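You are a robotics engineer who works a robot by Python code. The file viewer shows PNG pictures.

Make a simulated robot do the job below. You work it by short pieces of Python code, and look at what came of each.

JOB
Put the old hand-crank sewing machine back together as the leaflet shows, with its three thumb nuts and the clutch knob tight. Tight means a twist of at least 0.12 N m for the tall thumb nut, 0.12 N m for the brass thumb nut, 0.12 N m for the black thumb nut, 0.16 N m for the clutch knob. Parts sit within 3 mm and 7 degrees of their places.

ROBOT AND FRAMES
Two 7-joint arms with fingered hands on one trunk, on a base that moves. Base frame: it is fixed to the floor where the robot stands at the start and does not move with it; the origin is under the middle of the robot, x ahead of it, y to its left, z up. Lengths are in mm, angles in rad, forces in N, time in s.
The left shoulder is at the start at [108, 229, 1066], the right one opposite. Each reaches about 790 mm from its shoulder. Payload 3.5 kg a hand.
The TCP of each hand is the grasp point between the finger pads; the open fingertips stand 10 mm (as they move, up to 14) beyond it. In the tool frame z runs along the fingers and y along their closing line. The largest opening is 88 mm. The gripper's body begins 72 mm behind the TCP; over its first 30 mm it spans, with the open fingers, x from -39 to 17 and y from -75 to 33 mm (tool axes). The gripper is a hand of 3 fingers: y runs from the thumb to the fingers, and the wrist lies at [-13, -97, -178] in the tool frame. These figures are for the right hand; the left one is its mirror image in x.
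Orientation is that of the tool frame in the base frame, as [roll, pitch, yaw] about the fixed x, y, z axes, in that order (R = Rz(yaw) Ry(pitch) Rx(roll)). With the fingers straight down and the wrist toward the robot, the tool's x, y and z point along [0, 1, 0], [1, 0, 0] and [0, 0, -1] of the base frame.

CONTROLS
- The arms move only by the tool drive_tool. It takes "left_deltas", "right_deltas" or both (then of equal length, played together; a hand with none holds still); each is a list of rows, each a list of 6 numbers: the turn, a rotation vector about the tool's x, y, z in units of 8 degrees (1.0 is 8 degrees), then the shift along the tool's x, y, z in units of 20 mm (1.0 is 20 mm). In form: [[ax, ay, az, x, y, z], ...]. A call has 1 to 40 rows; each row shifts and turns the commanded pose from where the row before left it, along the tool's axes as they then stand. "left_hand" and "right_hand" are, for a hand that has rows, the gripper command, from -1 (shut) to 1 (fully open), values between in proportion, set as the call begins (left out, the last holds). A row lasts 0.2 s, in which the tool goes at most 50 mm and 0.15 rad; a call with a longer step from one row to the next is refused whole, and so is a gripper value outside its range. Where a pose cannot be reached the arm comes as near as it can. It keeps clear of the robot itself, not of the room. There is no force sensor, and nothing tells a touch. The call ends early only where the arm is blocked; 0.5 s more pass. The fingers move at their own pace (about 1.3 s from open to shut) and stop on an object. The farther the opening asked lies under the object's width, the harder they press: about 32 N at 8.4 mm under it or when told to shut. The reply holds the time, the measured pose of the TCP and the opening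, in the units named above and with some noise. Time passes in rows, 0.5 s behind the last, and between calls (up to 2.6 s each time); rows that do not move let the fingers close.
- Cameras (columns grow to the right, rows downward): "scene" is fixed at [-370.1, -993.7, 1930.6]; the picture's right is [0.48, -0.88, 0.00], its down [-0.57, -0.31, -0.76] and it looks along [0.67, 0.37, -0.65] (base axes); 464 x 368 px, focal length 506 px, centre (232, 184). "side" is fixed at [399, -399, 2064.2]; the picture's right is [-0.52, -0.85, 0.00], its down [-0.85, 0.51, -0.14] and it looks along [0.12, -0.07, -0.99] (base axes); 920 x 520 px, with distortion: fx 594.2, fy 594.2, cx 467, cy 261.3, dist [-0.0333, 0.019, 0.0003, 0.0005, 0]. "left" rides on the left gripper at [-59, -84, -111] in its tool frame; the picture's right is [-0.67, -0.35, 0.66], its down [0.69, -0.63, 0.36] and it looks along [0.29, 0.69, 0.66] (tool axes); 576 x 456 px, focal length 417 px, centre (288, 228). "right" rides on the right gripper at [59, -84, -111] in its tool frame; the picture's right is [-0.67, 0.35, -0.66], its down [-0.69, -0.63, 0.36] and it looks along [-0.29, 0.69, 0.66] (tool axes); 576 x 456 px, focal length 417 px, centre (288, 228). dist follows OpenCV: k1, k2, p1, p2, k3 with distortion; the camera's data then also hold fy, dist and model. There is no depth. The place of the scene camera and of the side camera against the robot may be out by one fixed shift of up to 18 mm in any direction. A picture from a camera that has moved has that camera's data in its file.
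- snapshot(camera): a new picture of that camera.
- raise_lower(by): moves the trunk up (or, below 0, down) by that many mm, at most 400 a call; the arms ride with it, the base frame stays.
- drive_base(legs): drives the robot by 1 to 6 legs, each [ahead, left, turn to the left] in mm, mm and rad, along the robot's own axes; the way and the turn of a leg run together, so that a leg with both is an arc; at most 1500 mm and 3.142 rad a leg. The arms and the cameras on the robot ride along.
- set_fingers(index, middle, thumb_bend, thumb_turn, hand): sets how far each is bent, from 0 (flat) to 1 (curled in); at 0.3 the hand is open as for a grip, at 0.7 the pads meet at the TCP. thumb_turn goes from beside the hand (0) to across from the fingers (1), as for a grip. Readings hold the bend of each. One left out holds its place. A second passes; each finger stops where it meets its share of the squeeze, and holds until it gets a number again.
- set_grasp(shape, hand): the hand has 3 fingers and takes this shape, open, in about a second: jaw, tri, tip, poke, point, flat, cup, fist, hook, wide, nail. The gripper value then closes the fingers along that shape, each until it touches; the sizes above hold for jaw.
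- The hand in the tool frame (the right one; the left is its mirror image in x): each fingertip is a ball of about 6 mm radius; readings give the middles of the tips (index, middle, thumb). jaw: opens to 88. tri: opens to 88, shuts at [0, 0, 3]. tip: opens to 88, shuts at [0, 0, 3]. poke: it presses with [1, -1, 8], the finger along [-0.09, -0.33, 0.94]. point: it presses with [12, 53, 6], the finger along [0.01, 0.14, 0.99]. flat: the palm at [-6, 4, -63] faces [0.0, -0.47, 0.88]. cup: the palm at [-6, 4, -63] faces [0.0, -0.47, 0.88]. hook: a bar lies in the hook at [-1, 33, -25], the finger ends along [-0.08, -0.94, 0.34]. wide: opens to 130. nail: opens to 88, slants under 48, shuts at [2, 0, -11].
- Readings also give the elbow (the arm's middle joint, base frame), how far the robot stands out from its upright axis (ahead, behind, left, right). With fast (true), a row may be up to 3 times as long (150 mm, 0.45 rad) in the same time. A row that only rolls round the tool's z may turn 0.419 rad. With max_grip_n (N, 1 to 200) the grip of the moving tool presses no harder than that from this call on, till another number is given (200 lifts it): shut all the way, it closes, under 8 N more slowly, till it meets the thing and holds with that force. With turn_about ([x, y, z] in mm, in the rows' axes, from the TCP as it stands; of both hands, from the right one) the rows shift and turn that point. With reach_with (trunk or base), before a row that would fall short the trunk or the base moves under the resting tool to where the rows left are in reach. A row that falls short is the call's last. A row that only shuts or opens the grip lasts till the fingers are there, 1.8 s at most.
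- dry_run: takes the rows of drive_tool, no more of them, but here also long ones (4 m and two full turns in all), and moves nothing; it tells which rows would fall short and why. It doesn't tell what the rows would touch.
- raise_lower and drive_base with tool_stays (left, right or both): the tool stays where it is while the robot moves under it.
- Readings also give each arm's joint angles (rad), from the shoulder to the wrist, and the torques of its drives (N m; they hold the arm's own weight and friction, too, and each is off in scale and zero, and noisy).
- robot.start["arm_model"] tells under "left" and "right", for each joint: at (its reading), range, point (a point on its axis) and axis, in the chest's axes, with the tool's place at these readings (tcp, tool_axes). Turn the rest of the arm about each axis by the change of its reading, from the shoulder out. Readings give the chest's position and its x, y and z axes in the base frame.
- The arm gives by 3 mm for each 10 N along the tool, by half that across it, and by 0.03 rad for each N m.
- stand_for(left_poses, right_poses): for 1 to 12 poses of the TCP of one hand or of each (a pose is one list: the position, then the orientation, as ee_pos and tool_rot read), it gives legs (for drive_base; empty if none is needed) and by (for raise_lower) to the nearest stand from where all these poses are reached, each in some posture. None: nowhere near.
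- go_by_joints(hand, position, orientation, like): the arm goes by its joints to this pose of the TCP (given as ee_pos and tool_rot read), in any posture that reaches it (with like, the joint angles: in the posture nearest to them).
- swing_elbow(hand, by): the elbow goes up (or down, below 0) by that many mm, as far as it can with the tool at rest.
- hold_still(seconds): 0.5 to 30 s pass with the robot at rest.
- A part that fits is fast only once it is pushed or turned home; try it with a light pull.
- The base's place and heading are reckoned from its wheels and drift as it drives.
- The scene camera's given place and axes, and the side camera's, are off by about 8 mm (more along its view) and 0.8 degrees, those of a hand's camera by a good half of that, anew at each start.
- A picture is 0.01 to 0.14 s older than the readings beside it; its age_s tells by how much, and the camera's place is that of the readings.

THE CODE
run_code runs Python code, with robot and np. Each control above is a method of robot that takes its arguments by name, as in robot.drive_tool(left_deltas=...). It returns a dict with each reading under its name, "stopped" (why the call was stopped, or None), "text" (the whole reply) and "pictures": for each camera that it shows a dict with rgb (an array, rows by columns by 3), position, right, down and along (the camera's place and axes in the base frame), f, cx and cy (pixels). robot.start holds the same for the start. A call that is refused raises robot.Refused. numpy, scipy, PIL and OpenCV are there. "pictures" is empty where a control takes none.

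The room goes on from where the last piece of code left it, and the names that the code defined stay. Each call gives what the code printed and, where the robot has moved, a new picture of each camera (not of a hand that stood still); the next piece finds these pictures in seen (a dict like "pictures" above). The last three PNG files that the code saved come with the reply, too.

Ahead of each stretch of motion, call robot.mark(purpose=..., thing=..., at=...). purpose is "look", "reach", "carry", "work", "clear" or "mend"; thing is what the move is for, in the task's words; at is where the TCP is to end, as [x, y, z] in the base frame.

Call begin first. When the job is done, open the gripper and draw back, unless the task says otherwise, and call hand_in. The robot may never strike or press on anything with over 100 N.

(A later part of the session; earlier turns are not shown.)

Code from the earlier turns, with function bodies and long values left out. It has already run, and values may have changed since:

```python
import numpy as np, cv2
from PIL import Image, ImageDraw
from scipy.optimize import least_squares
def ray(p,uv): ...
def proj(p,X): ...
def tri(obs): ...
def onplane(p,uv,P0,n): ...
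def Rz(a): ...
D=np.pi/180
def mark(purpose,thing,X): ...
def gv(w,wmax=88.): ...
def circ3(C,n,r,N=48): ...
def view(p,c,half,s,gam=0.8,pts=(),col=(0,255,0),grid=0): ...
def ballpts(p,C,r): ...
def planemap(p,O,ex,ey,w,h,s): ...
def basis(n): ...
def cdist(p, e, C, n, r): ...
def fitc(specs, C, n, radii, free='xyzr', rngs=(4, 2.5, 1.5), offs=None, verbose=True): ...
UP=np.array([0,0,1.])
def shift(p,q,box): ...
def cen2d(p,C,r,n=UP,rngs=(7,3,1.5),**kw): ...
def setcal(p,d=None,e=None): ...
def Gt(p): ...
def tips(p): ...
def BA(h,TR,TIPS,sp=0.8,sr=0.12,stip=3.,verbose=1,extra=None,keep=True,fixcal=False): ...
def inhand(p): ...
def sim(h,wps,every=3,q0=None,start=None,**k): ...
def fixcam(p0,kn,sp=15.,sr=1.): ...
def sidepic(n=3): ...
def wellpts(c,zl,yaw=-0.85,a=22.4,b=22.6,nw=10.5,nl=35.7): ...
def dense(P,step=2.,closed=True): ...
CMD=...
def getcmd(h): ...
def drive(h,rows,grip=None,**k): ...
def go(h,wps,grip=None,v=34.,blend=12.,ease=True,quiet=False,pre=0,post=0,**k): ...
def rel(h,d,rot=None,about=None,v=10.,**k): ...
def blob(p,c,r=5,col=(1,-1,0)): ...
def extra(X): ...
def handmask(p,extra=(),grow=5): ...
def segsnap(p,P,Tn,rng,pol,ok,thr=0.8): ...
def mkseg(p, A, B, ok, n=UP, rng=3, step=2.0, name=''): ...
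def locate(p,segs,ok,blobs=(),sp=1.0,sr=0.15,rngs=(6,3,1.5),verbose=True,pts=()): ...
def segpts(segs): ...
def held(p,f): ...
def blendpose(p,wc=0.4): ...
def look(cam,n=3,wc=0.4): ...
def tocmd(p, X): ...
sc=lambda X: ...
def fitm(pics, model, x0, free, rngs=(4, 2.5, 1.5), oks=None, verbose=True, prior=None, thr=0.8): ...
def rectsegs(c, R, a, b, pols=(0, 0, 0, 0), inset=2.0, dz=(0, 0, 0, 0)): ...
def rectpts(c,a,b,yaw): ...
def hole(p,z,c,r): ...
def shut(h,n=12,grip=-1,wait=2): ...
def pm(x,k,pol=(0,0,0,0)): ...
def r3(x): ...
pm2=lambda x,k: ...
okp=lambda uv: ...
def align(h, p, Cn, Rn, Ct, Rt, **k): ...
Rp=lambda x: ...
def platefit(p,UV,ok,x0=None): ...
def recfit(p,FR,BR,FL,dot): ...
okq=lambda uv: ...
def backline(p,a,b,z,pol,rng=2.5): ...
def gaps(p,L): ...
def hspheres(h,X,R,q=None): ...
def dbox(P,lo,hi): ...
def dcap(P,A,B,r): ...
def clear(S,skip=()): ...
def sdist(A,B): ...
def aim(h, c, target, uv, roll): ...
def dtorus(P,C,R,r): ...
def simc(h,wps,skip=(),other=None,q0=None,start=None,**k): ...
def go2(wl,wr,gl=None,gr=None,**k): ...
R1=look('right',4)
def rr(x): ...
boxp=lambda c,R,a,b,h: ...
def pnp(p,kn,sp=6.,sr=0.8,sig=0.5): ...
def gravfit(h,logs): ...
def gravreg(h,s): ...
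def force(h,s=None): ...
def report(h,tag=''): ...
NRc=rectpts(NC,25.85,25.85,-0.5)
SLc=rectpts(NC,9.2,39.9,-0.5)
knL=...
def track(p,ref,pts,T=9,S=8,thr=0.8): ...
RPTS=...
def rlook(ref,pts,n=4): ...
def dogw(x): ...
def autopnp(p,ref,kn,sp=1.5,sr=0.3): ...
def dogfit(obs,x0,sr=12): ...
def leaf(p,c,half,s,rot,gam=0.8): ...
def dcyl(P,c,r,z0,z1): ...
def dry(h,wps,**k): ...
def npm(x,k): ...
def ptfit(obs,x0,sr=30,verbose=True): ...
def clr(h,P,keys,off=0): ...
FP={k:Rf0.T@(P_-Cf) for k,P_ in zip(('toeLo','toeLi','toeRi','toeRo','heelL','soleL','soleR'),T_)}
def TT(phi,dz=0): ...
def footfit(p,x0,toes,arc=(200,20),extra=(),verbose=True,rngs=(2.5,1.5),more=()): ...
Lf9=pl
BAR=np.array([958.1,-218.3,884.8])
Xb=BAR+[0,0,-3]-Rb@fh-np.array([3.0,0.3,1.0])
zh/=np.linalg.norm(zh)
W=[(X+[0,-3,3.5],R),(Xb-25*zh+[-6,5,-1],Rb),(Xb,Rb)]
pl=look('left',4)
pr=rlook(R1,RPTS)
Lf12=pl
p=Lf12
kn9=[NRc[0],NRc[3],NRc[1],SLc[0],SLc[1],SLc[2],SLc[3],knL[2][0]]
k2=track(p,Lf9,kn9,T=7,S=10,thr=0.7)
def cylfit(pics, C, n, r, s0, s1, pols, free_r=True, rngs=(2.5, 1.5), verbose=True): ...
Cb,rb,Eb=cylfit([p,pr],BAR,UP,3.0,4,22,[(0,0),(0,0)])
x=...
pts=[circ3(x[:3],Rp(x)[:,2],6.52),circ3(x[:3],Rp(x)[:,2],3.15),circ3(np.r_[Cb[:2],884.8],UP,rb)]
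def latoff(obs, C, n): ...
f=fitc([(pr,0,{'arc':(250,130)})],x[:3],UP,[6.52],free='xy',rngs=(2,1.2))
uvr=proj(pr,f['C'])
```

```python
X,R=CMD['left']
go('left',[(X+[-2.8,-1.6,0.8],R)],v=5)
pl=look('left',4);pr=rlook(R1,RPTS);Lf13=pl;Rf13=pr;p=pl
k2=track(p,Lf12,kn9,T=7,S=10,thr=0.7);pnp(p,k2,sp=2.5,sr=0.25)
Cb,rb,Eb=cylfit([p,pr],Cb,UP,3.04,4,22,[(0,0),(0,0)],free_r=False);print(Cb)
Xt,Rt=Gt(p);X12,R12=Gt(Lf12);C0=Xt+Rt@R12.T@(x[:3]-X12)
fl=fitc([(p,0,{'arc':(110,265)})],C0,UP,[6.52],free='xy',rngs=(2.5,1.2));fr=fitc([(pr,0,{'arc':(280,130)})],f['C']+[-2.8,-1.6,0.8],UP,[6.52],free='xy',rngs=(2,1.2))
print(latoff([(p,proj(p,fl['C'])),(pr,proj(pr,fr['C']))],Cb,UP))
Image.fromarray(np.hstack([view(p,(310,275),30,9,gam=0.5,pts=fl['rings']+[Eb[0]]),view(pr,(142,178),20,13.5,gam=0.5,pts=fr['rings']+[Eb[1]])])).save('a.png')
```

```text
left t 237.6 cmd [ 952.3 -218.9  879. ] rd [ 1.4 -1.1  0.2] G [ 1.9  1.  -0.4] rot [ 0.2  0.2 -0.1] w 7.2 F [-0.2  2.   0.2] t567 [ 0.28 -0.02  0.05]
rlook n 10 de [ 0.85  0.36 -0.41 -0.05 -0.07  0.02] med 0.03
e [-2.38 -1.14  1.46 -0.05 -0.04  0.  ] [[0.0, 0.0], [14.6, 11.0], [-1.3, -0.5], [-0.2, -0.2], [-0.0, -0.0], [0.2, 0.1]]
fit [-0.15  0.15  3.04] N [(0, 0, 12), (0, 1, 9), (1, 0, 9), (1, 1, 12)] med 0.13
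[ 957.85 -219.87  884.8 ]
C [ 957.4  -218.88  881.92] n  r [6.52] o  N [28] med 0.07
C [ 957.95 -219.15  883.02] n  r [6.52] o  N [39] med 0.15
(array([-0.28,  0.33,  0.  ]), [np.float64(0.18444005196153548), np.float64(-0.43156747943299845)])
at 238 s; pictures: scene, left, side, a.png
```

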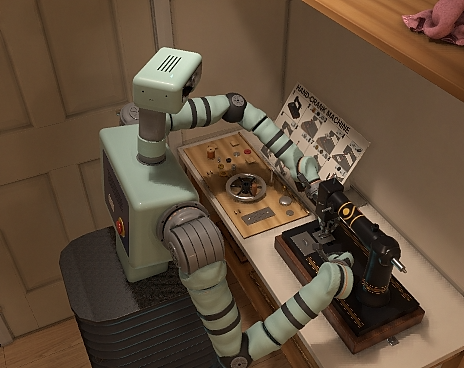

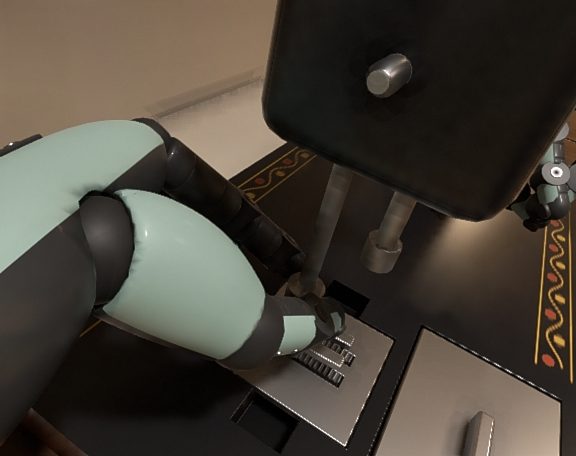

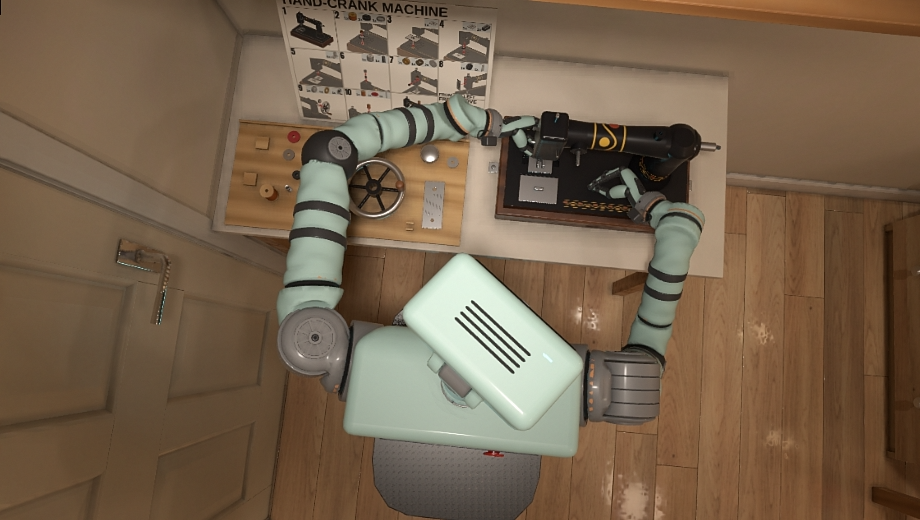

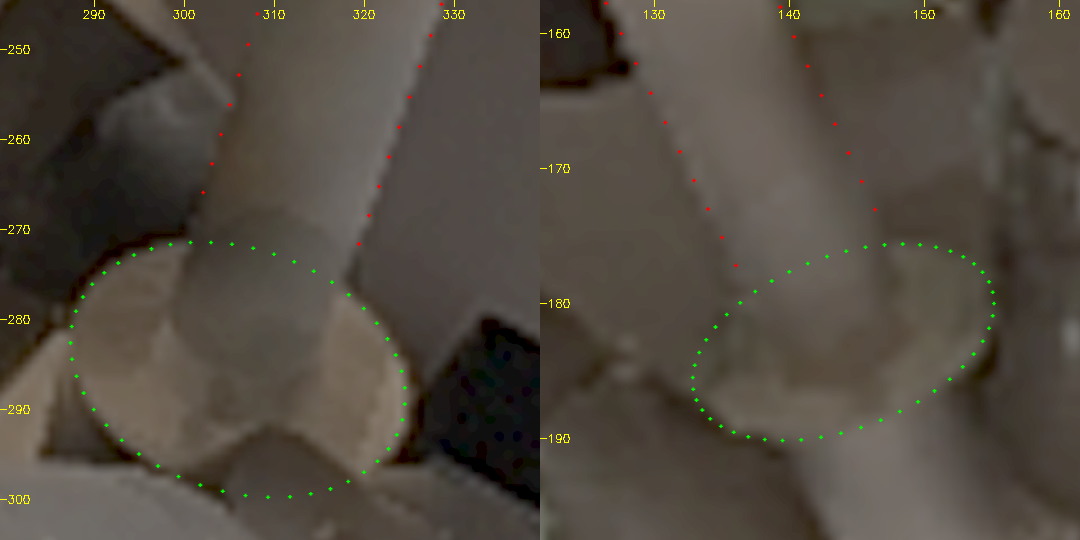

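```python
X,R=CMD['left']
mark('work','presser foot',X+[0,0,13])
go('left',[(X+[0.3,-0.3,1.5],R),(X+[0.3,-0.3,7.5],R)],v=2.5,blend=0.5)
pl=look('left',4);pr=rlook(R1,RPTS);p=pl
Image.fromarray(np.hstack([view(p,(320,300),54,5,gam=0.5),view(pr,(142,190),36,7.5,gam=0.5)])).save('a.png')
```

```text
left t 238.9 cmd [ 952.6 -219.2  886.5] rd [ 1.5 -0.8  0.1] G [-0.4 -0.9 -1. ] rot [ 0.1  0.3 -0.2] w 7.2 F [-0.2  2.7  0.7] t567 [0.28 0.03 0.02]
     elb [ 832.  156. 1129.] q [ 1.6   0.48 -1.85  1.22  0.15  0.5   2.27]
rlook n 11 de [ 0.89  0.29 -0.41 -0.04 -0.05  0.01] med 0.04
at 239 s; pictures: scene, left, side, a.png
```

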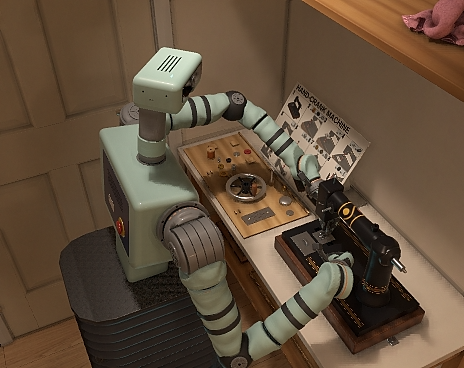

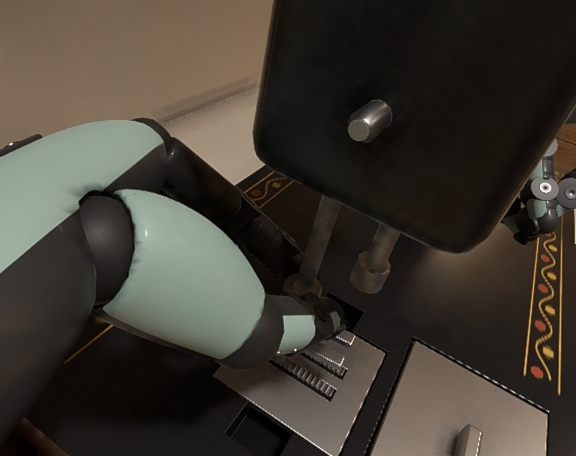

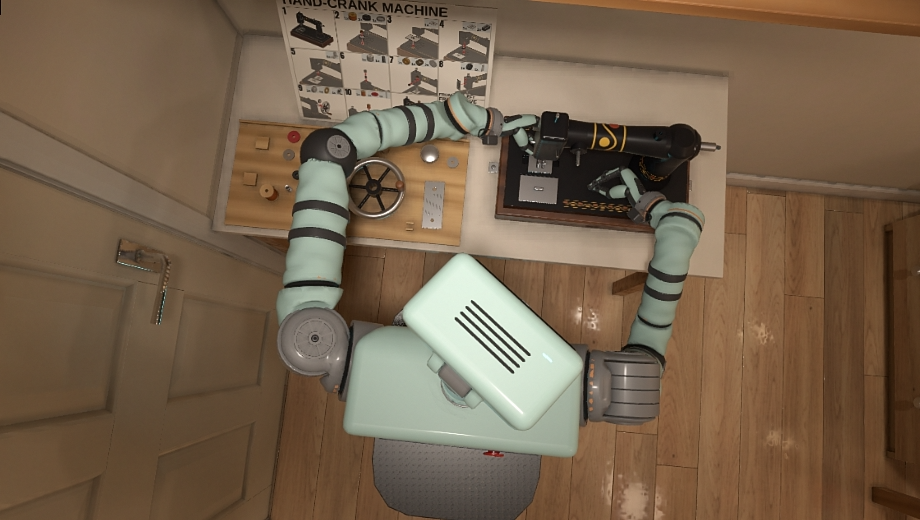

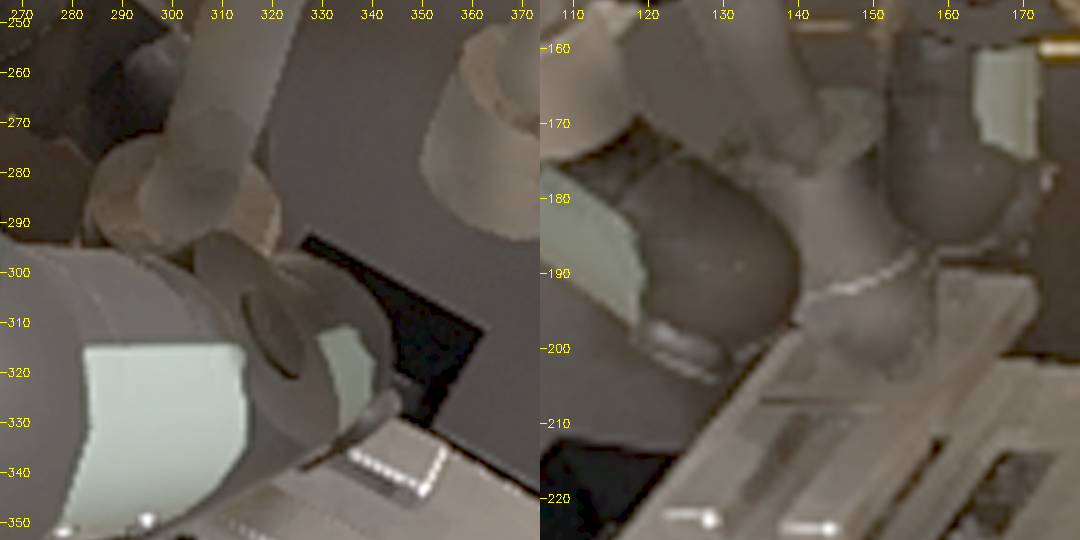

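```python
X,R=CMD['left']
go('left',[(X+[0.2,0.1,7.5],R)],v=2.0,max_grip_n=12)
pl=look('left',4);pr=rlook(R1,RPTS);p=pl
fr=fitc([(pr,0,{'arc':(280,130)})],np.r_[Cb[:2],894],UP,[6.52],free='z',rngs=(3,2,1.2))
Image.fromarray(np.hstack([view(p,(320,300),54,5,gam=0.5),view(pr,(138,185),36,7.5,gam=0.5,pts=fr['rings'])])).save('a.png')
```

```text
left t 240.6 cmd [ 952.8 -219.1  894. ] rd [-0.1 -2.8 -1.1] G [ 0.4 -2.  -1.7] rot [ 0.2  0.2 -0.2] w 5.9 F [-4.6 -1.4 -4.5] t567 [ 0.81 -0.29  0.13]
     elb [ 830.  157. 1134.] q [ 1.61  0.49 -1.85  1.24  0.16  0.5   2.28]
rlook n 7 de [ 1.29  0.25 -0.4   0.06 -0.04 -0.01] med 0.06
C [ 957.85 -219.87  893.99] n  r [6.52] o  N [26] med 0.5
at 241 s; pictures: scene, left, side, a.png
```

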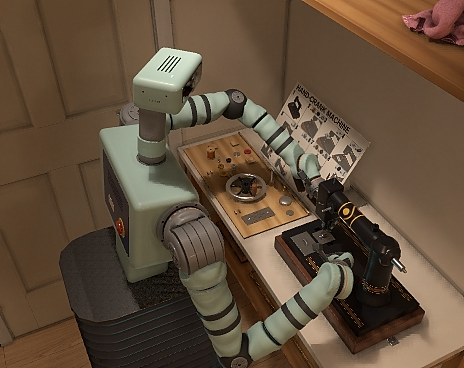

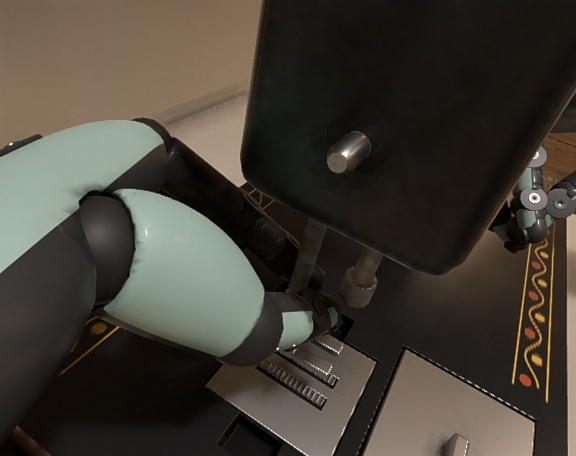

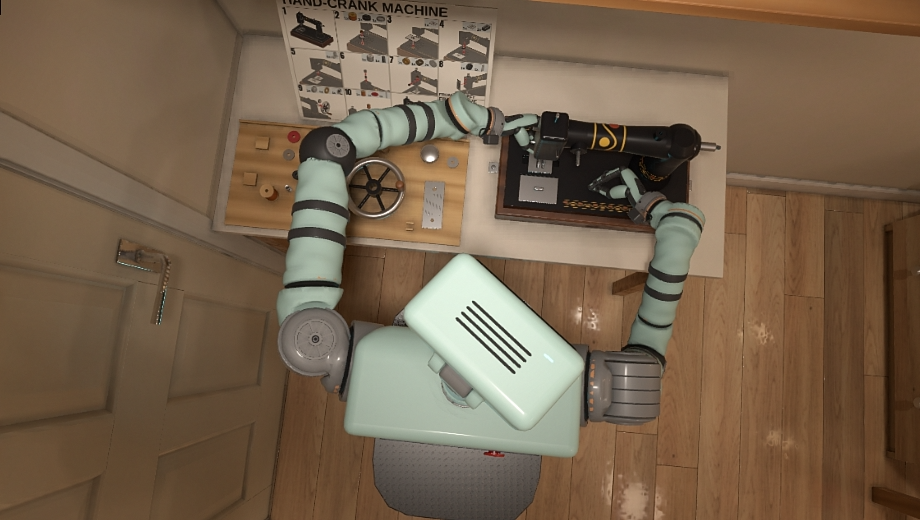

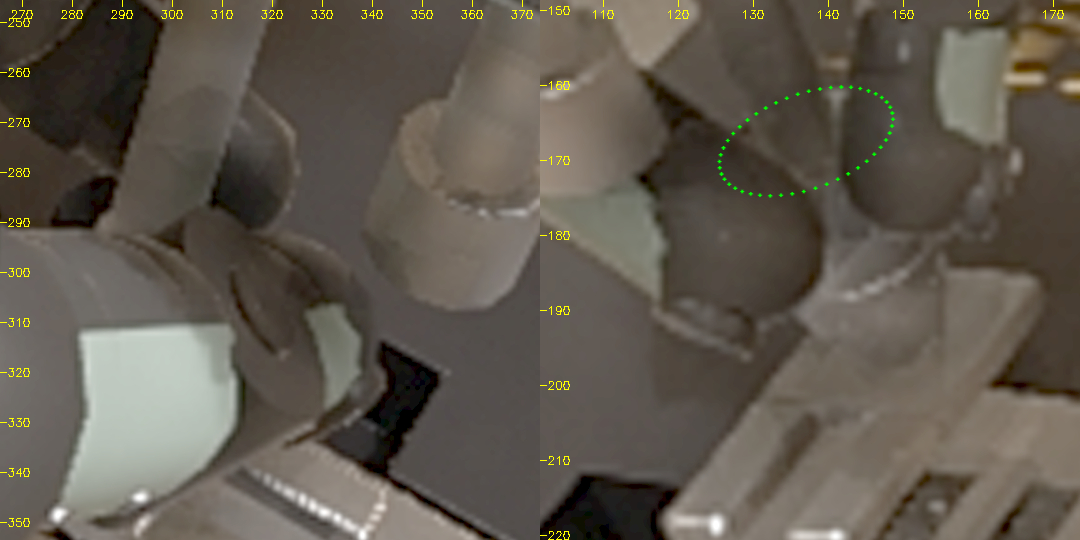

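```python
def footz(q,uv,k='toeLo',yaw=-0.3):
    P0=np.r_[Cb[:2]+[0.1,0.7],0]+Rz(yaw*D)@FP[k]
    f=least_squares(lambda z:proj(q,P0+[0,0,z[0]])-uv,[890.]);return f.x[0].round(2),f.fun.round(1)
print(footz(pr,(141.5,220)),footz(pr,(119,218),'toeRo'))
Rpush=pr
X,R=CMD['left']
go('left',[(X+[0,0,-5.5],R)],v=2.0)
pl=look('left',4);pr=rlook(R1,RPTS);p=pl
Image.fromarray(np.hstack([view(Rpush,(138,195),36,7.5,gam=0.5),view(pr,(138,195),36,7.5,gam=0.5)])).save('a.png')
```

```text
(np.float64(893.5), array([-1.1,  0.6])) (np.float64(893.2), array([ 0.1, -0.1]))
left t 242.0 cmd [ 952.8 -219.1  888.5] rd [-1.  -4.4  3.2] G [-1.9 -4.2  2.4] rot [ 0.   0.2 -0.3] w 6.4 F [-5.8 -6.7  5.1] t567 [-0.48 -1.45 -0.18]
rlook n 8 de [ 1.17  0.52 -1.14  0.03 -0.04 -0.04] med 0.09
at 242 s; pictures: scene, side, a.png
```

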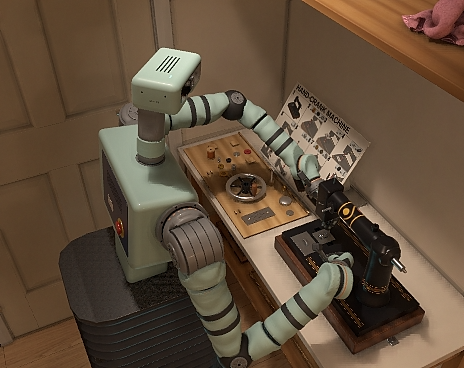

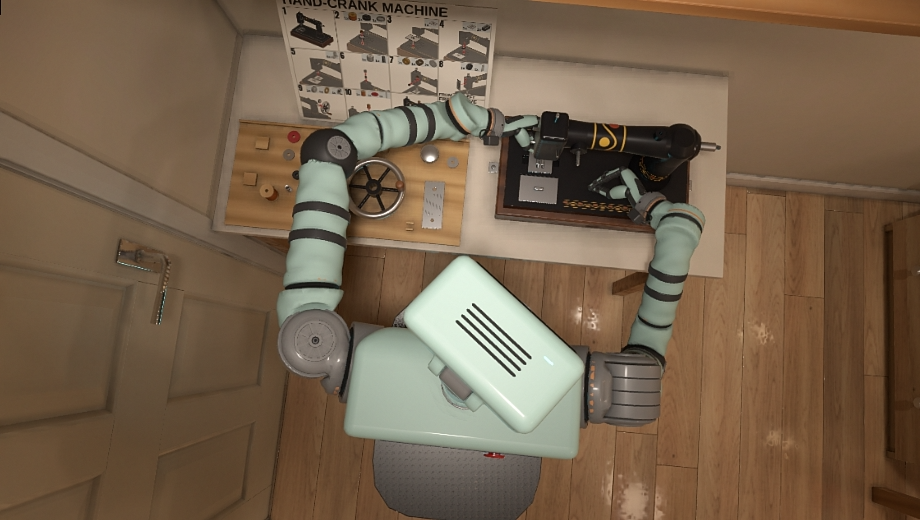

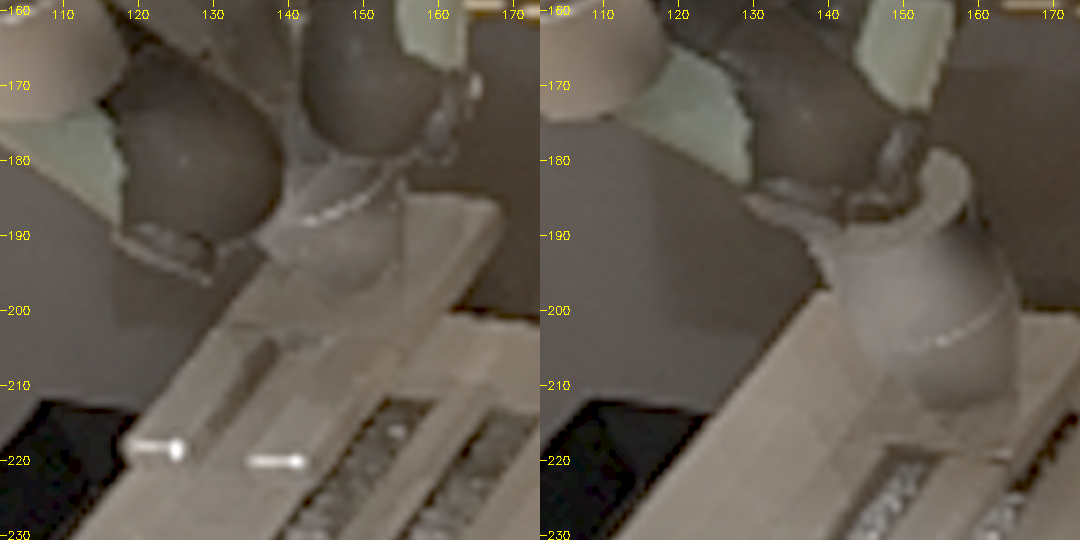

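```python
X,R=CMD['left']
mark('mend','presser foot',X+[1,1,-16])
drive('left',[[0]*6],gv(27),max_grip_n=7);report('left')
pl=look('left',4);pr=rlook(R1,RPTS);p=pl;Lf14=pl;Rf14=pr
Image.fromarray(view(p,(320,315),(70,70),7,gam=0.5)).save('a.png')
Image.fromarray(view(pr,(148,200),(45,45),10,gam=0.5)).save('b.png')
```

```text
left t 243.4 cmd [ 952.8 -219.1  888.5] rd [ 2.1 -0.3  0.5] G [ 1.2 -0.2 -0.6] rot [ 0.2  0.2 -0.2] w 26.5 F [-0.   1.5  0.9] t567 [ 0.18 -0.01  0.01]
rlook n 10 de [ 0.95  0.23 -0.47 -0.03 -0.05 -0.  ] med 0.06
at 243 s; pictures: scene, left, side, a.png, b.png
```

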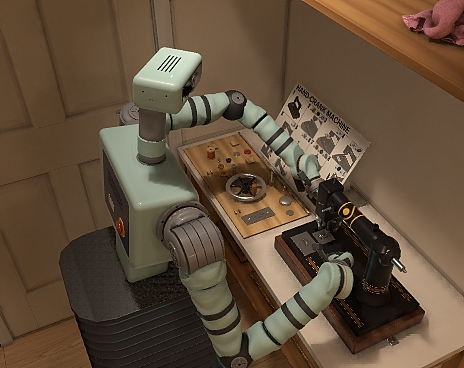

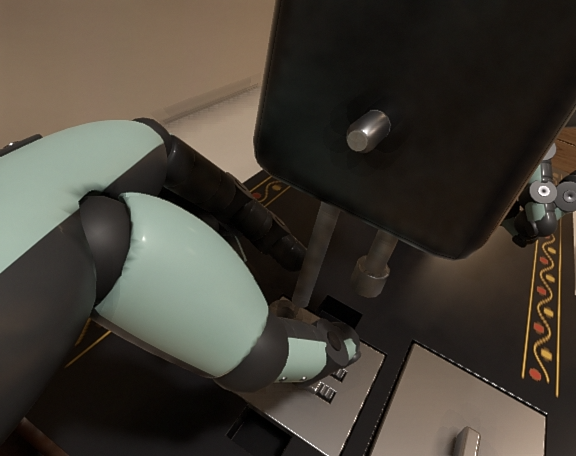

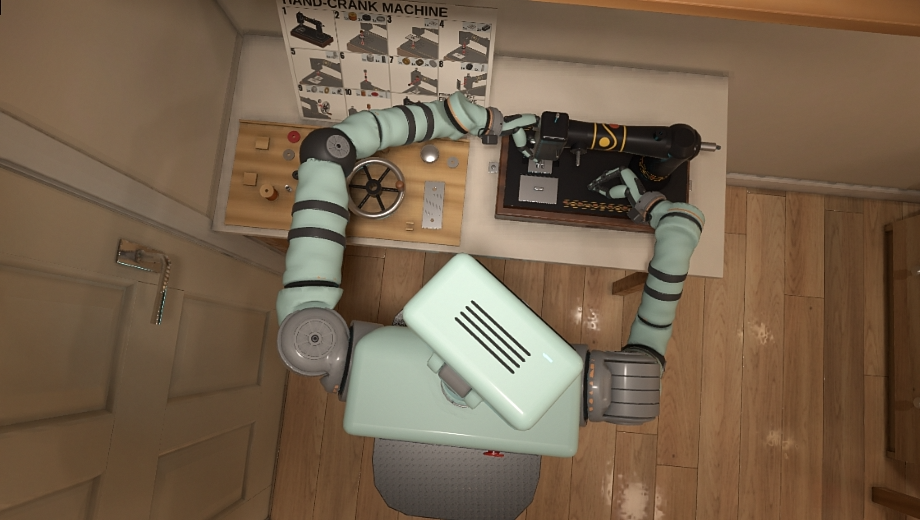

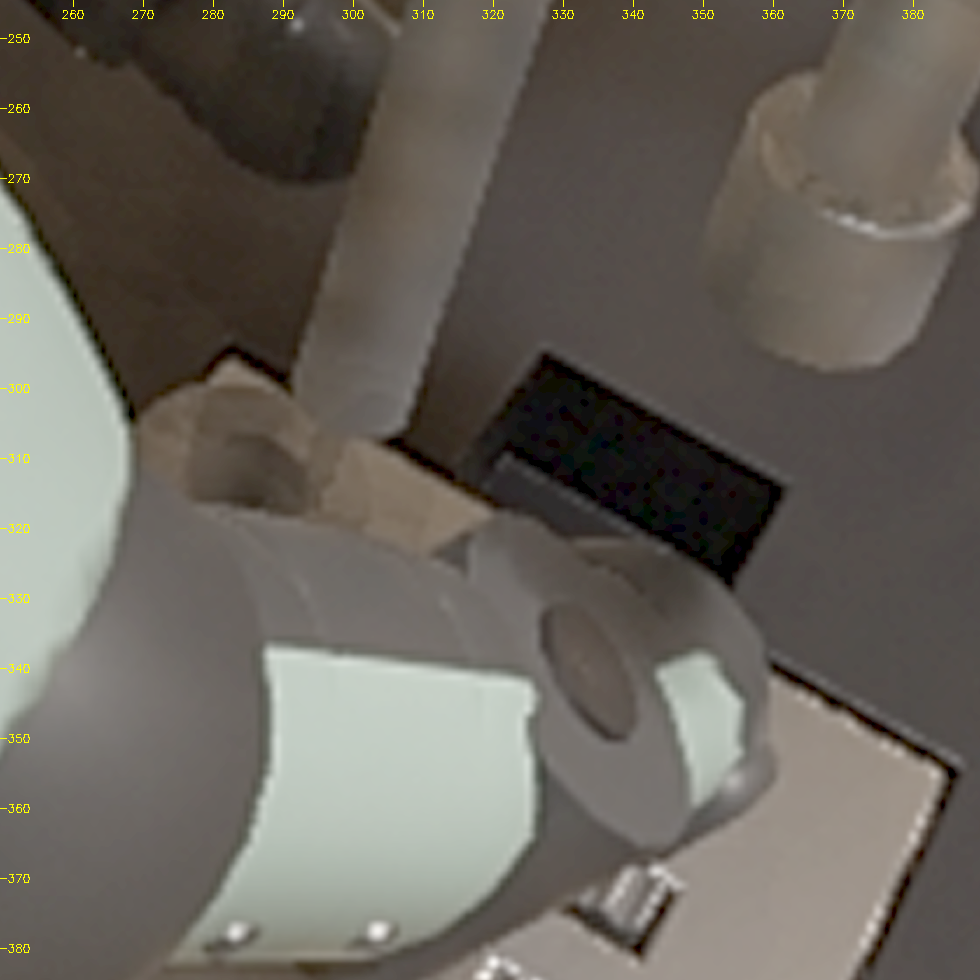

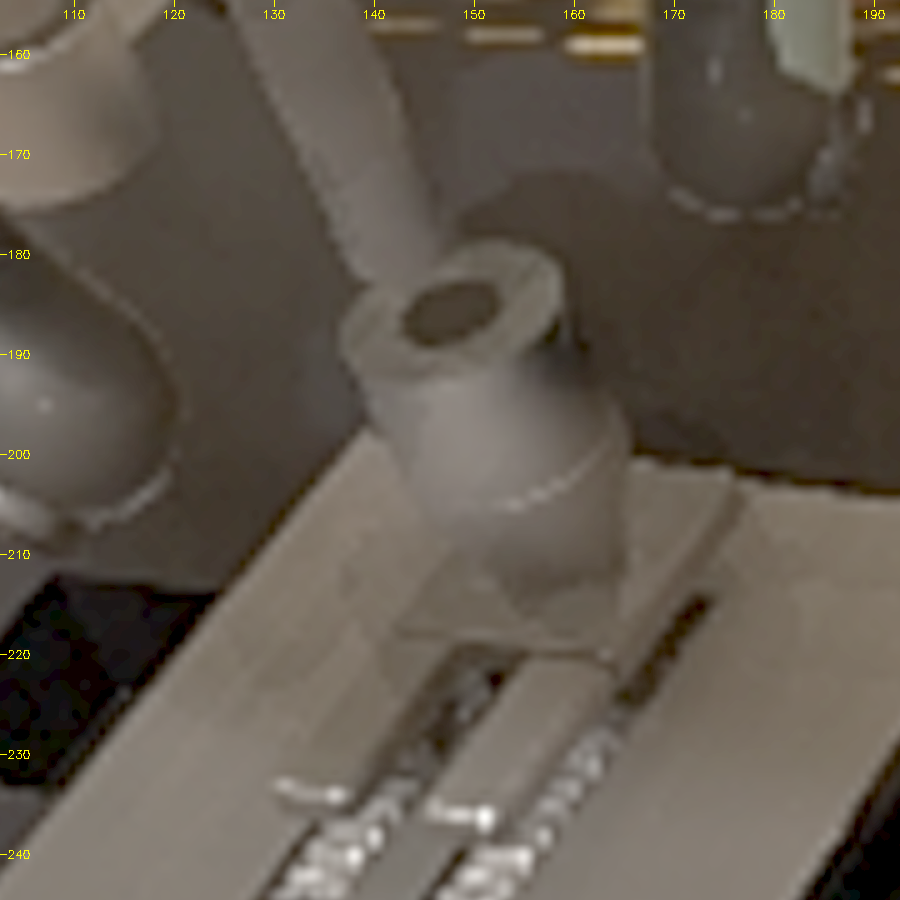

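```python
kn=[(NRc[3],(387,354.5)),(NRc[2],(283,293.7)),(SLc[2],(327.5,294.7)),(SLc[3],(362,314))]+track(p,Lf13,[NRc[0],SLc[0],SLc[1],knL[2][0]],T=7,S=10,thr=0.7)
pnp(p,kn,sp=2.5,sr=0.25)
Cb,rb,Eb=cylfit([p,pr],Cb,UP,3.04,4,22,[(0,0),(0,0)],free_r=False);print(Cb)
C0,e=tri([(p,(285.5,312.5)),(pr,(147.7,185.7))]);print(C0,e)
x=footfit(pr,np.r_[C0,0,0,-2],[(pr,'toeLo',(151.5,236.3)),(pr,'toeRo',(130,233)),(pr,'heelL',(176,202.5)),(pr,'soleL',(163.5,221))],arc=(0,359),more=[(p,6.52,{'arc':(200,300)}),(p,3.15,{'pol':1,'arc':(190,340)})],rngs=(2,1.2))
Ti,e1=tri([(p,(294.5,256)),(pr,(177,167))]);print(Ti,e1,tips(p))
Image.fromarray(np.hstack([view(p,(300,300),45,6,gam=0.5,pts=[circ3(x[:3],Rp(x)[:,2],6.52),circ3(x[:3],Rp(x)[:,2],3.15)]),view(pr,(142,190),54,5,gam=0.5,pts=[circ3(x[:3],Rp(x)[:,2],6.52),ballpts(pr,tips(p)[0],6),ballpts(pr,tips(p)[2],6)])])).save('a.png')
```

```text
e [-1.25 -1.35  0.68 -0.16  0.16  0.08] [[-0.5, -0.0], [-0.6, 0.1], [0.1, -0.7], [0.9, -0.2], [0.3, 0.1], [-0.1, 0.3]]
fit [ 0.05 -0.12  3.04] N [(0, 0, 12), (0, 1, 12), (1, 0, 10), (1, 1, 12)] med 0.14
[ 957.97 -219.83  884.8 ]
[ 961.27 -217.04  877.37] [0.39 0.39]
foot [ 961.52 -216.75  877.12] n [0.066, -0.023, 0.998] yaw 4.1 [ 0.  -0.5 -0.2  0.5 -2.8  1.4 -0.4 -0.8]
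[ 970.02 -235.88  886.55] [0.24 0.24] [array([ 969.16, -234.38,  887.39]), array([ 977.87, -188.94,  905.14]), array([ 938.59, -207.97,  887.83])]
at 243 s; pictures: a.png
```

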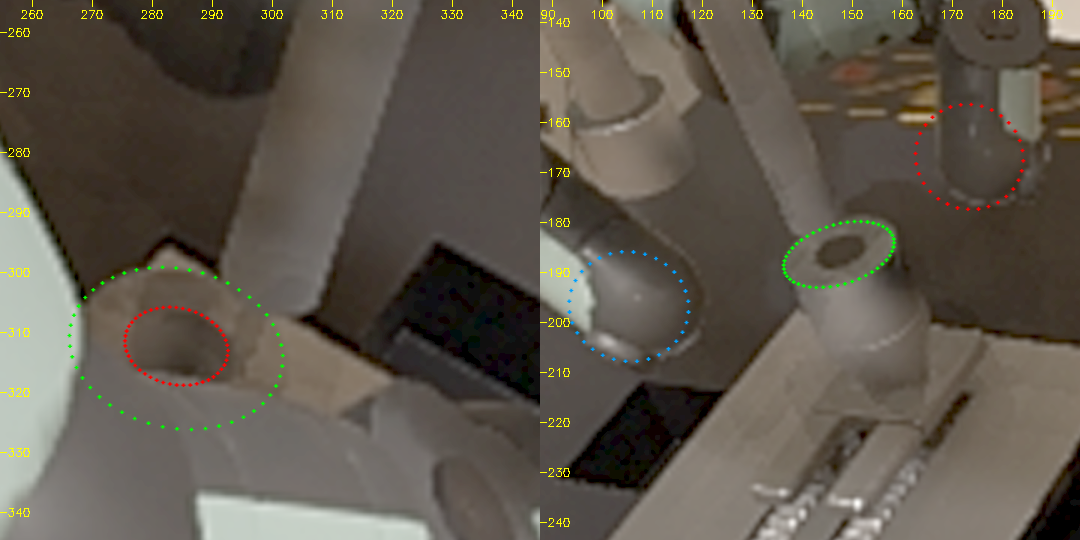

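```python
TOFF=np.array([0.75,1.05,1.4])
X,R=CMD['left']
mid=np.array([954.7,-222.65,886.7]);ax=x[:3]-7.9*Rp(x)[:,2];tg=ax-1.3*zh;d=tg-mid;print(d,zh)
go('left',[(X+d*[1,1,0.6],R),(X+d,R)],v=7,blend=2,quiet=True)
pl=look('left',3);pr=rlook(R1,RPTS);La=pl;Ra=pr
shut('left',7);report('left')
pl=look('left',4);pr=rlook(R1,RPTS);p=pl;Lf15=pl;Rf15=pr
Image.fromarray(np.hstack([view(La,(320,300),54,5,gam=0.5),view(p,(320,300),54,5,gam=0.5)])).save('a.png')
Image.fromarray(np.hstack([view(Ra,(148,200),45,6,gam=0.5),view(pr,(148,200),45,6,gam=0.5)])).save('b.png')
```

```text
[  7.13   7.08 -17.46] [-0.64 -0.77 -0.  ]
rlook n 10 de [ 0.88  0.31 -0.44 -0.04 -0.07  0.02] med 0.05
width 5.3 [[-1.9, 9.4, 3.6], [8.6, -3.3, -43.1], [-0.2, -8.8, 3.0]] t 246.5
left t 246.5 cmd [ 959.9 -212.   871. ] rd [ 2.4 -0.8 -0.8] G [ 0.8  0.1 -1.1] rot [ 0.2  0.2 -0.2] w 5.3 F [0.5 0.4 1.2] t567 [ 0.04 -0.06  0.  ]
rlook n 11 de [ 0.99  0.21 -0.43 -0.03 -0.03  0.01] med 0.03
at 247 s; pictures: scene, left, side, a.png, b.png
```

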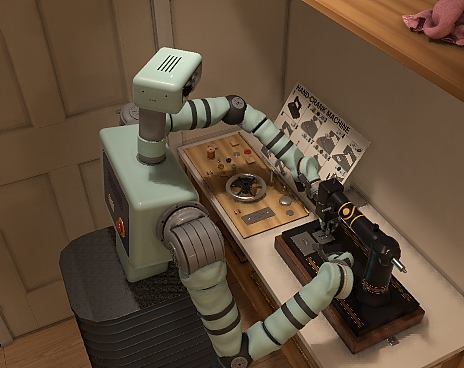

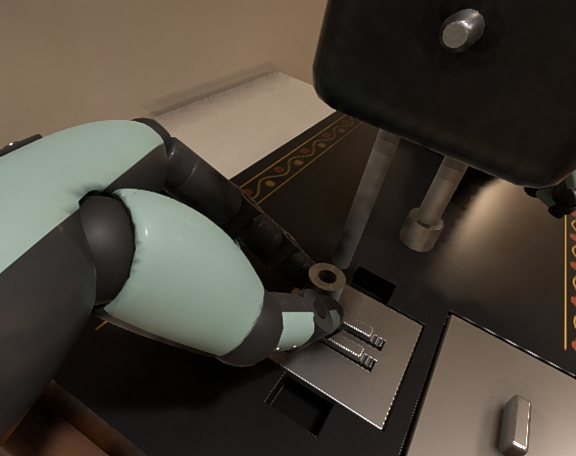

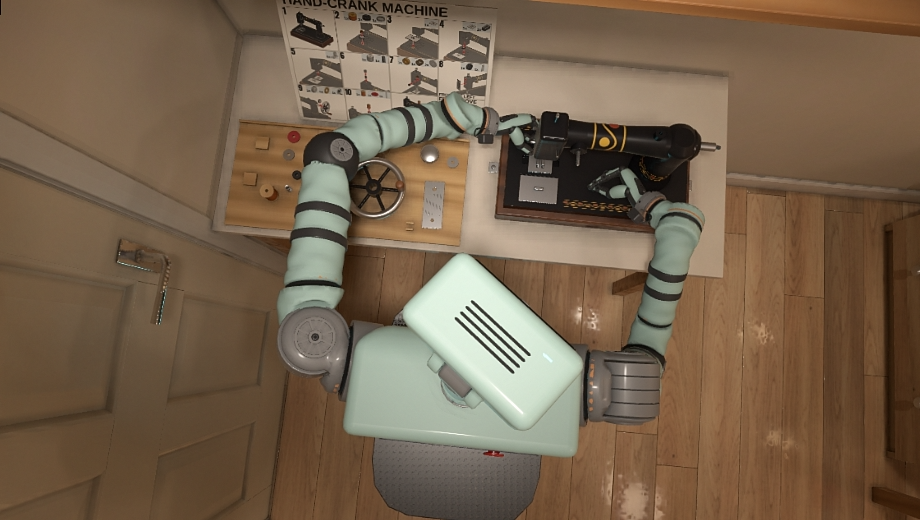

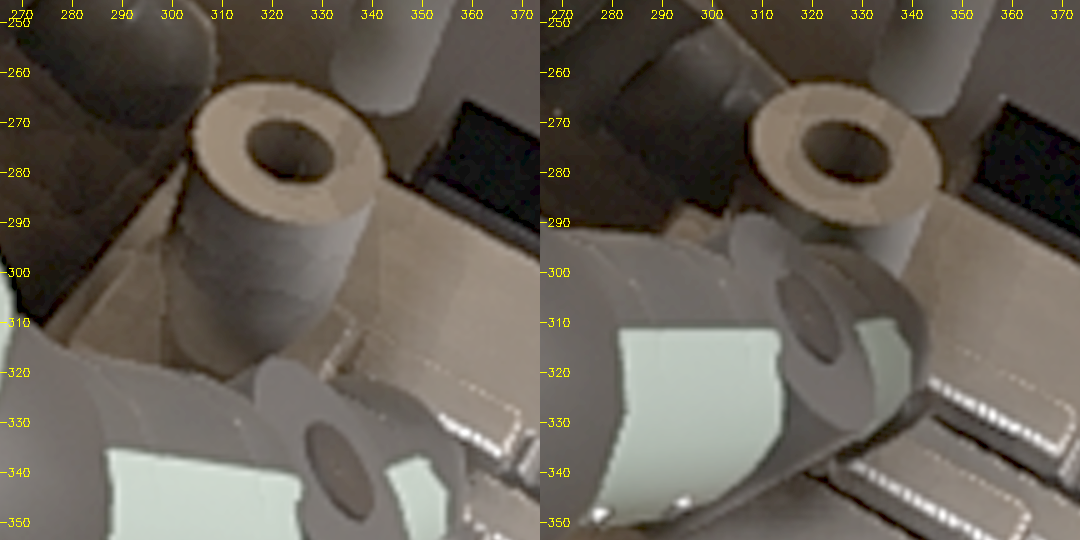

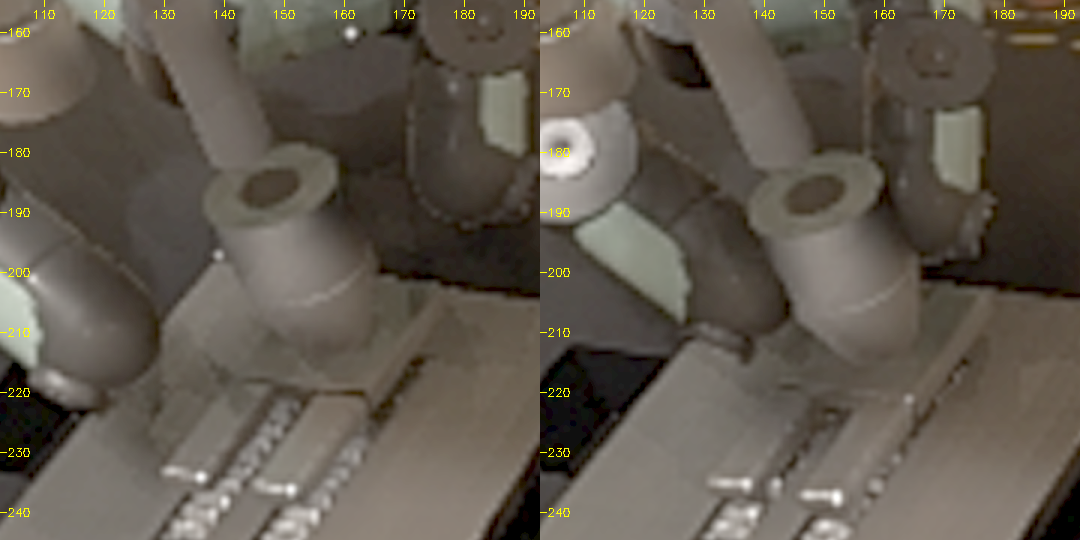

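```python
def regbed(p,ref,S=12):
    k2=track(p,ref,kn9+[NRc[2]],T=7,S=S,thr=0.75);pnp(p,k2,sp=2.5,sr=0.25)
    bad=[i for i,(X_,uv) in enumerate(k2) if np.linalg.norm(proj(p,X_)-uv)>2]
    if bad: pnp(p,[k for i,k in enumerate(k2) if i not in bad],sp=2.5,sr=0.25)
regbed(p,Lf9)
Cb,rb,Eb=cylfit([p,pr],Cb,UP,3.04,4,22,[(0,0),(0,0)],free_r=False);print(Cb)
C0,e=tri([(p,(327,276.2)),(pr,(148.4,187))]);print(C0,e)
x=footfit(p,np.r_[C0,0,0,0],[(p,'toeLo',(372.5,325.5)),(p,'toeLi',(370.5,335)),(p,'toeRi',(363.5,348)),(pr,'toeLo',(152.3,237.5)),(pr,'toeRo',(131,235)),(pr,'soleL',(164,221.3))],arc=(130,60),more=[(pr,6.52,{}),(pr,3.15,{'pol':1})],rngs=(2,1.2))
Xt,Rt=Gt(p);F=tips(p);mid=(F[0]+F[2])/2+Rt@TOFF;print(mid,'delta',(x[:3]-7*Rp(x)[:,2]-mid)@zh,'below top',x[2]-mid[2])
print(latoff([(p,proj(p,x[:3])),(pr,proj(pr,x[:3]))],Cb,UP))
Image.fromarray(np.hstack([view(p,(320,300),54,5,gam=0.5,pts=[circ3(x[:3],Rp(x)[:,2],6.52),ballpts(p,F[0],6),ballpts(p,F[2],6)]),view(pr,(148,200),45,6,gam=0.5,pts=[circ3(x[:3],Rp(x)[:,2],6.52),ballpts(pr,F[0]+Rt@TOFF,6),ballpts(pr,F[2]+Rt@TOFF,6)])])).save('a.png')
```

```text
e [-2.34 -1.9   0.31 -0.03 -0.1  -0.33] [[0.1, 0.2], [-0.3, -0.1], [-0.1, 0.2], [-0.1, 0.3], [-0.1, -0.1], [15.1, -1.9]]
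e [-2.48 -2.06  0.38  0.06 -0.11 -0.23] [[0.1, 0.2], [-0.2, -0.3], [0.1, -0.0], [-0.0, 0.2], [0.0, -0.1]]
fit [ 0.3  -0.08  3.04] N [(0, 0, 12), (0, 1, 12), (1, 0, 12), (1, 1, 11)] med 0.1
[ 958.06 -219.53  884.8 ]
[ 960.6  -217.9   877.18] [0.24 0.24]
foot [ 960.55 -217.77  877.22] n [0.006, 0.012, 1.0] yaw 0.2 [ 0.8  2.1 -1.1  0.3  0.4 -1.8 -0.1 -0.2  0.7 -0.5  0.6 -0.3]
[ 962.16 -216.17  868.84] delta 2.355309182910019 below top 8.383088877151181
(array([2.52, 1.79, 0.  ]), [np.float64(-2.79523967043874), np.float64(0.5356239281640516)])
at 247 s; pictures: a.png
```

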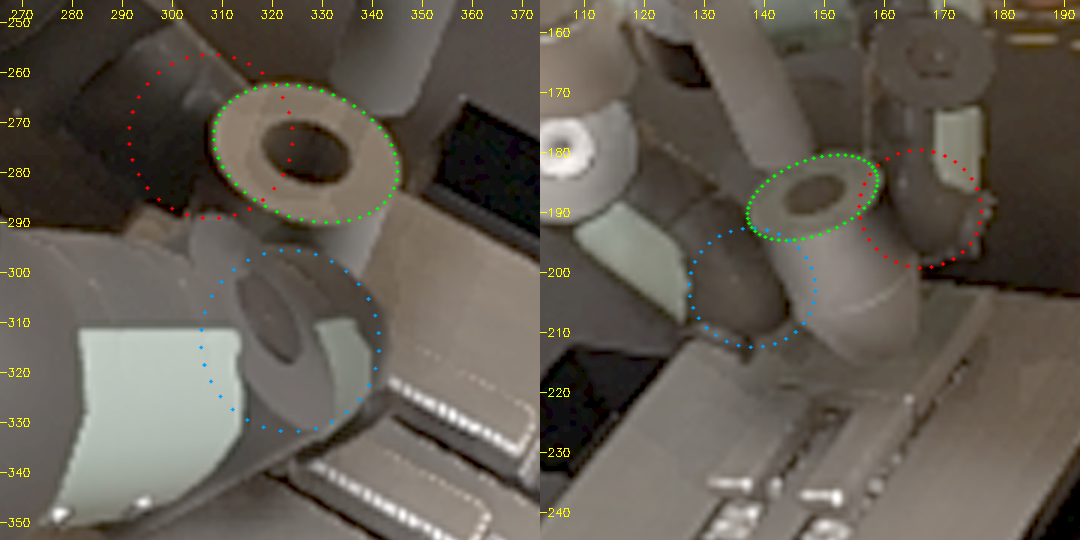

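```python
X,R=CMD['left']
mark('carry','presser foot',X+[-2.3,-1.5,18])
go('left',[(X+[-2.3,-1.5,5.2],R)],v=7)
pl=look('left',4);pr=rlook(R1,RPTS);p=pl;Lf16=pl;Rf16=pr
regbed(p,Lf15)
Cb,rb,Eb=cylfit([p,pr],Cb,UP,3.04,4,22,[(0,0),(0,0)],free_r=False);print(Cb)
Xt,Rt=Gt(p);X12,R12=Gt(Lf15);C0=Xt+Rt@R12.T@(x[:3]-X12)
fl=fitc([(p,0,{'arc':(20,250)})],C0,UP,[6.52],free='xy',rngs=(4,2.5,1.2));fr=fitc([(pr,0,{'arc':(280,200)})],fl['C'],UP,[6.52],free='xy',rngs=(2.5,2,1.2))
print(latoff([(p,proj(p,fl['C'])),(pr,proj(pr,fr['C']))],Cb,UP),'creep',fl['C']-C0)
Image.fromarray(np.hstack([view(p,(325,275),30,9,gam=0.5,pts=fl['rings']+[Eb[0]]),view(pr,(142,182),20,13.5,gam=0.5,pts=fr['rings']+[Eb[1]])])).save('a.png')
```

```text
left t 247.4 cmd [ 957.6 -213.5  876.2] rd [ 0.8 -0.1  0.5] G [1.5 0.9 0.7] rot [ 0.1  0.2 -0.1] w 6.4 F [-0.4  1.5 -0.3] t567 [0.31 0.02 0.06]
rlook n 10 de [ 0.88  0.3  -0.43 -0.04 -0.06  0.02] med 0.04
e [-2.62 -1.51  0.63  0.09 -0.09 -0.14] [[-0.1, -0.2], [0.2, 0.1], [-0.1, -0.1], [-0.8, 0.0], [0.4, 0.3], [0.1, 0.0]]
fit [ 0.09 -0.18  3.04] N [(0, 0, 12), (0, 1, 12), (1, 0, 11), (1, 1, 11)] med 0.1
[ 958.24 -219.44  884.8 ]
C [ 957.32 -217.6   882.69] n  r [6.52] o  N [46] med 0.12
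C [ 957.24 -219.32  882.69] n  r [6.52] o  N [59] med 0.15
(array([-0.64,  0.48,  0.  ]), [np.float64(0.5343482040313684), np.float64(-0.7933439796537972)]) creep [-0.61  1.06  0.  ]
at 247 s; pictures: scene, left, side, a.png
```

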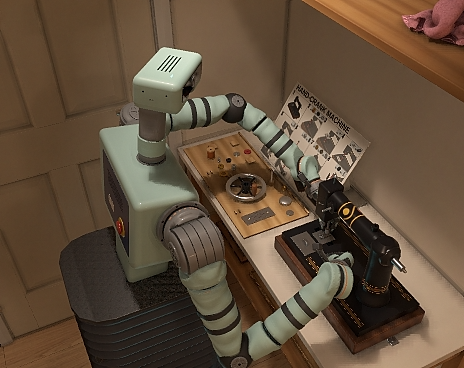

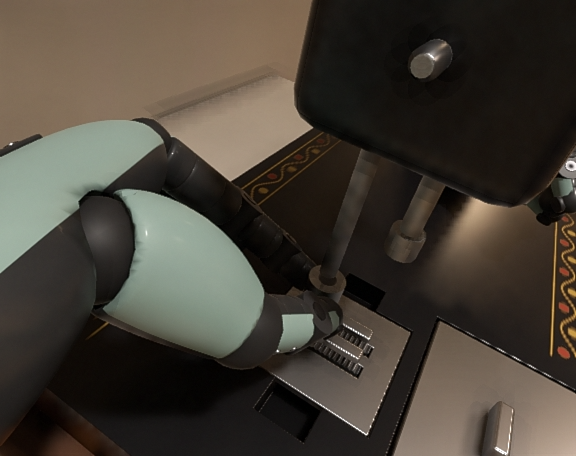

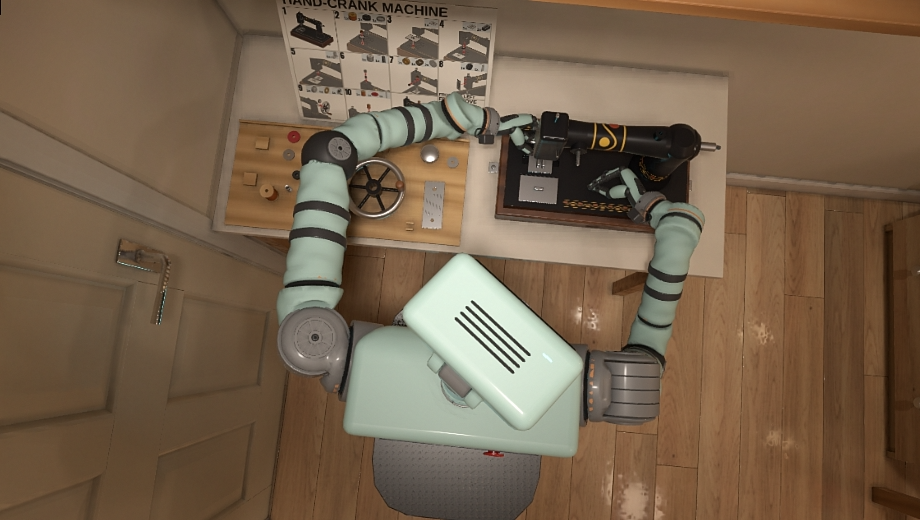

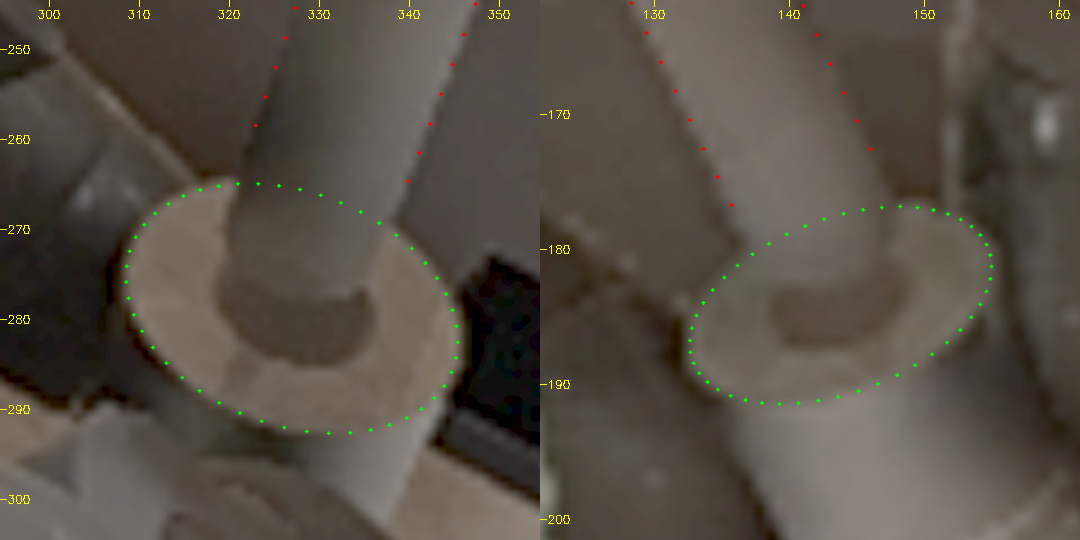

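```python
X,R=CMD['left']
mark('work','presser foot',X+[0,0,16])
go('left',[(X+[0.65,-0.45,1.2],R),(X+[0.65,-0.45,9],R)],v=3,blend=0.5)
pl=look('left',4);pr=rlook(R1,RPTS);p=pl
Image.fromarray(np.hstack([view(p,(330,300),54,5,gam=0.5),view(pr,(142,190),36,7.5,gam=0.5)])).save('a.png')
```

```text
left t 249.1 cmd [ 958.3 -213.9  885.2] rd [ 1.6  0.7 -0. ] G [2.2 0.3 0.9] rot [ 0.2  0.2 -0.2] w 5.7 F [-0.4  4.6 -1.3] t567 [0.68 0.18 0.09]
     elb [ 829.  157. 1128.] q [ 1.59  0.48 -1.85  1.2   0.14  0.53  2.26]
rlook n 11 de [ 0.75  0.22  0.14 -0.05  0.05  0.02] med 0.05
at 249 s; pictures: scene, left, side, a.png
```

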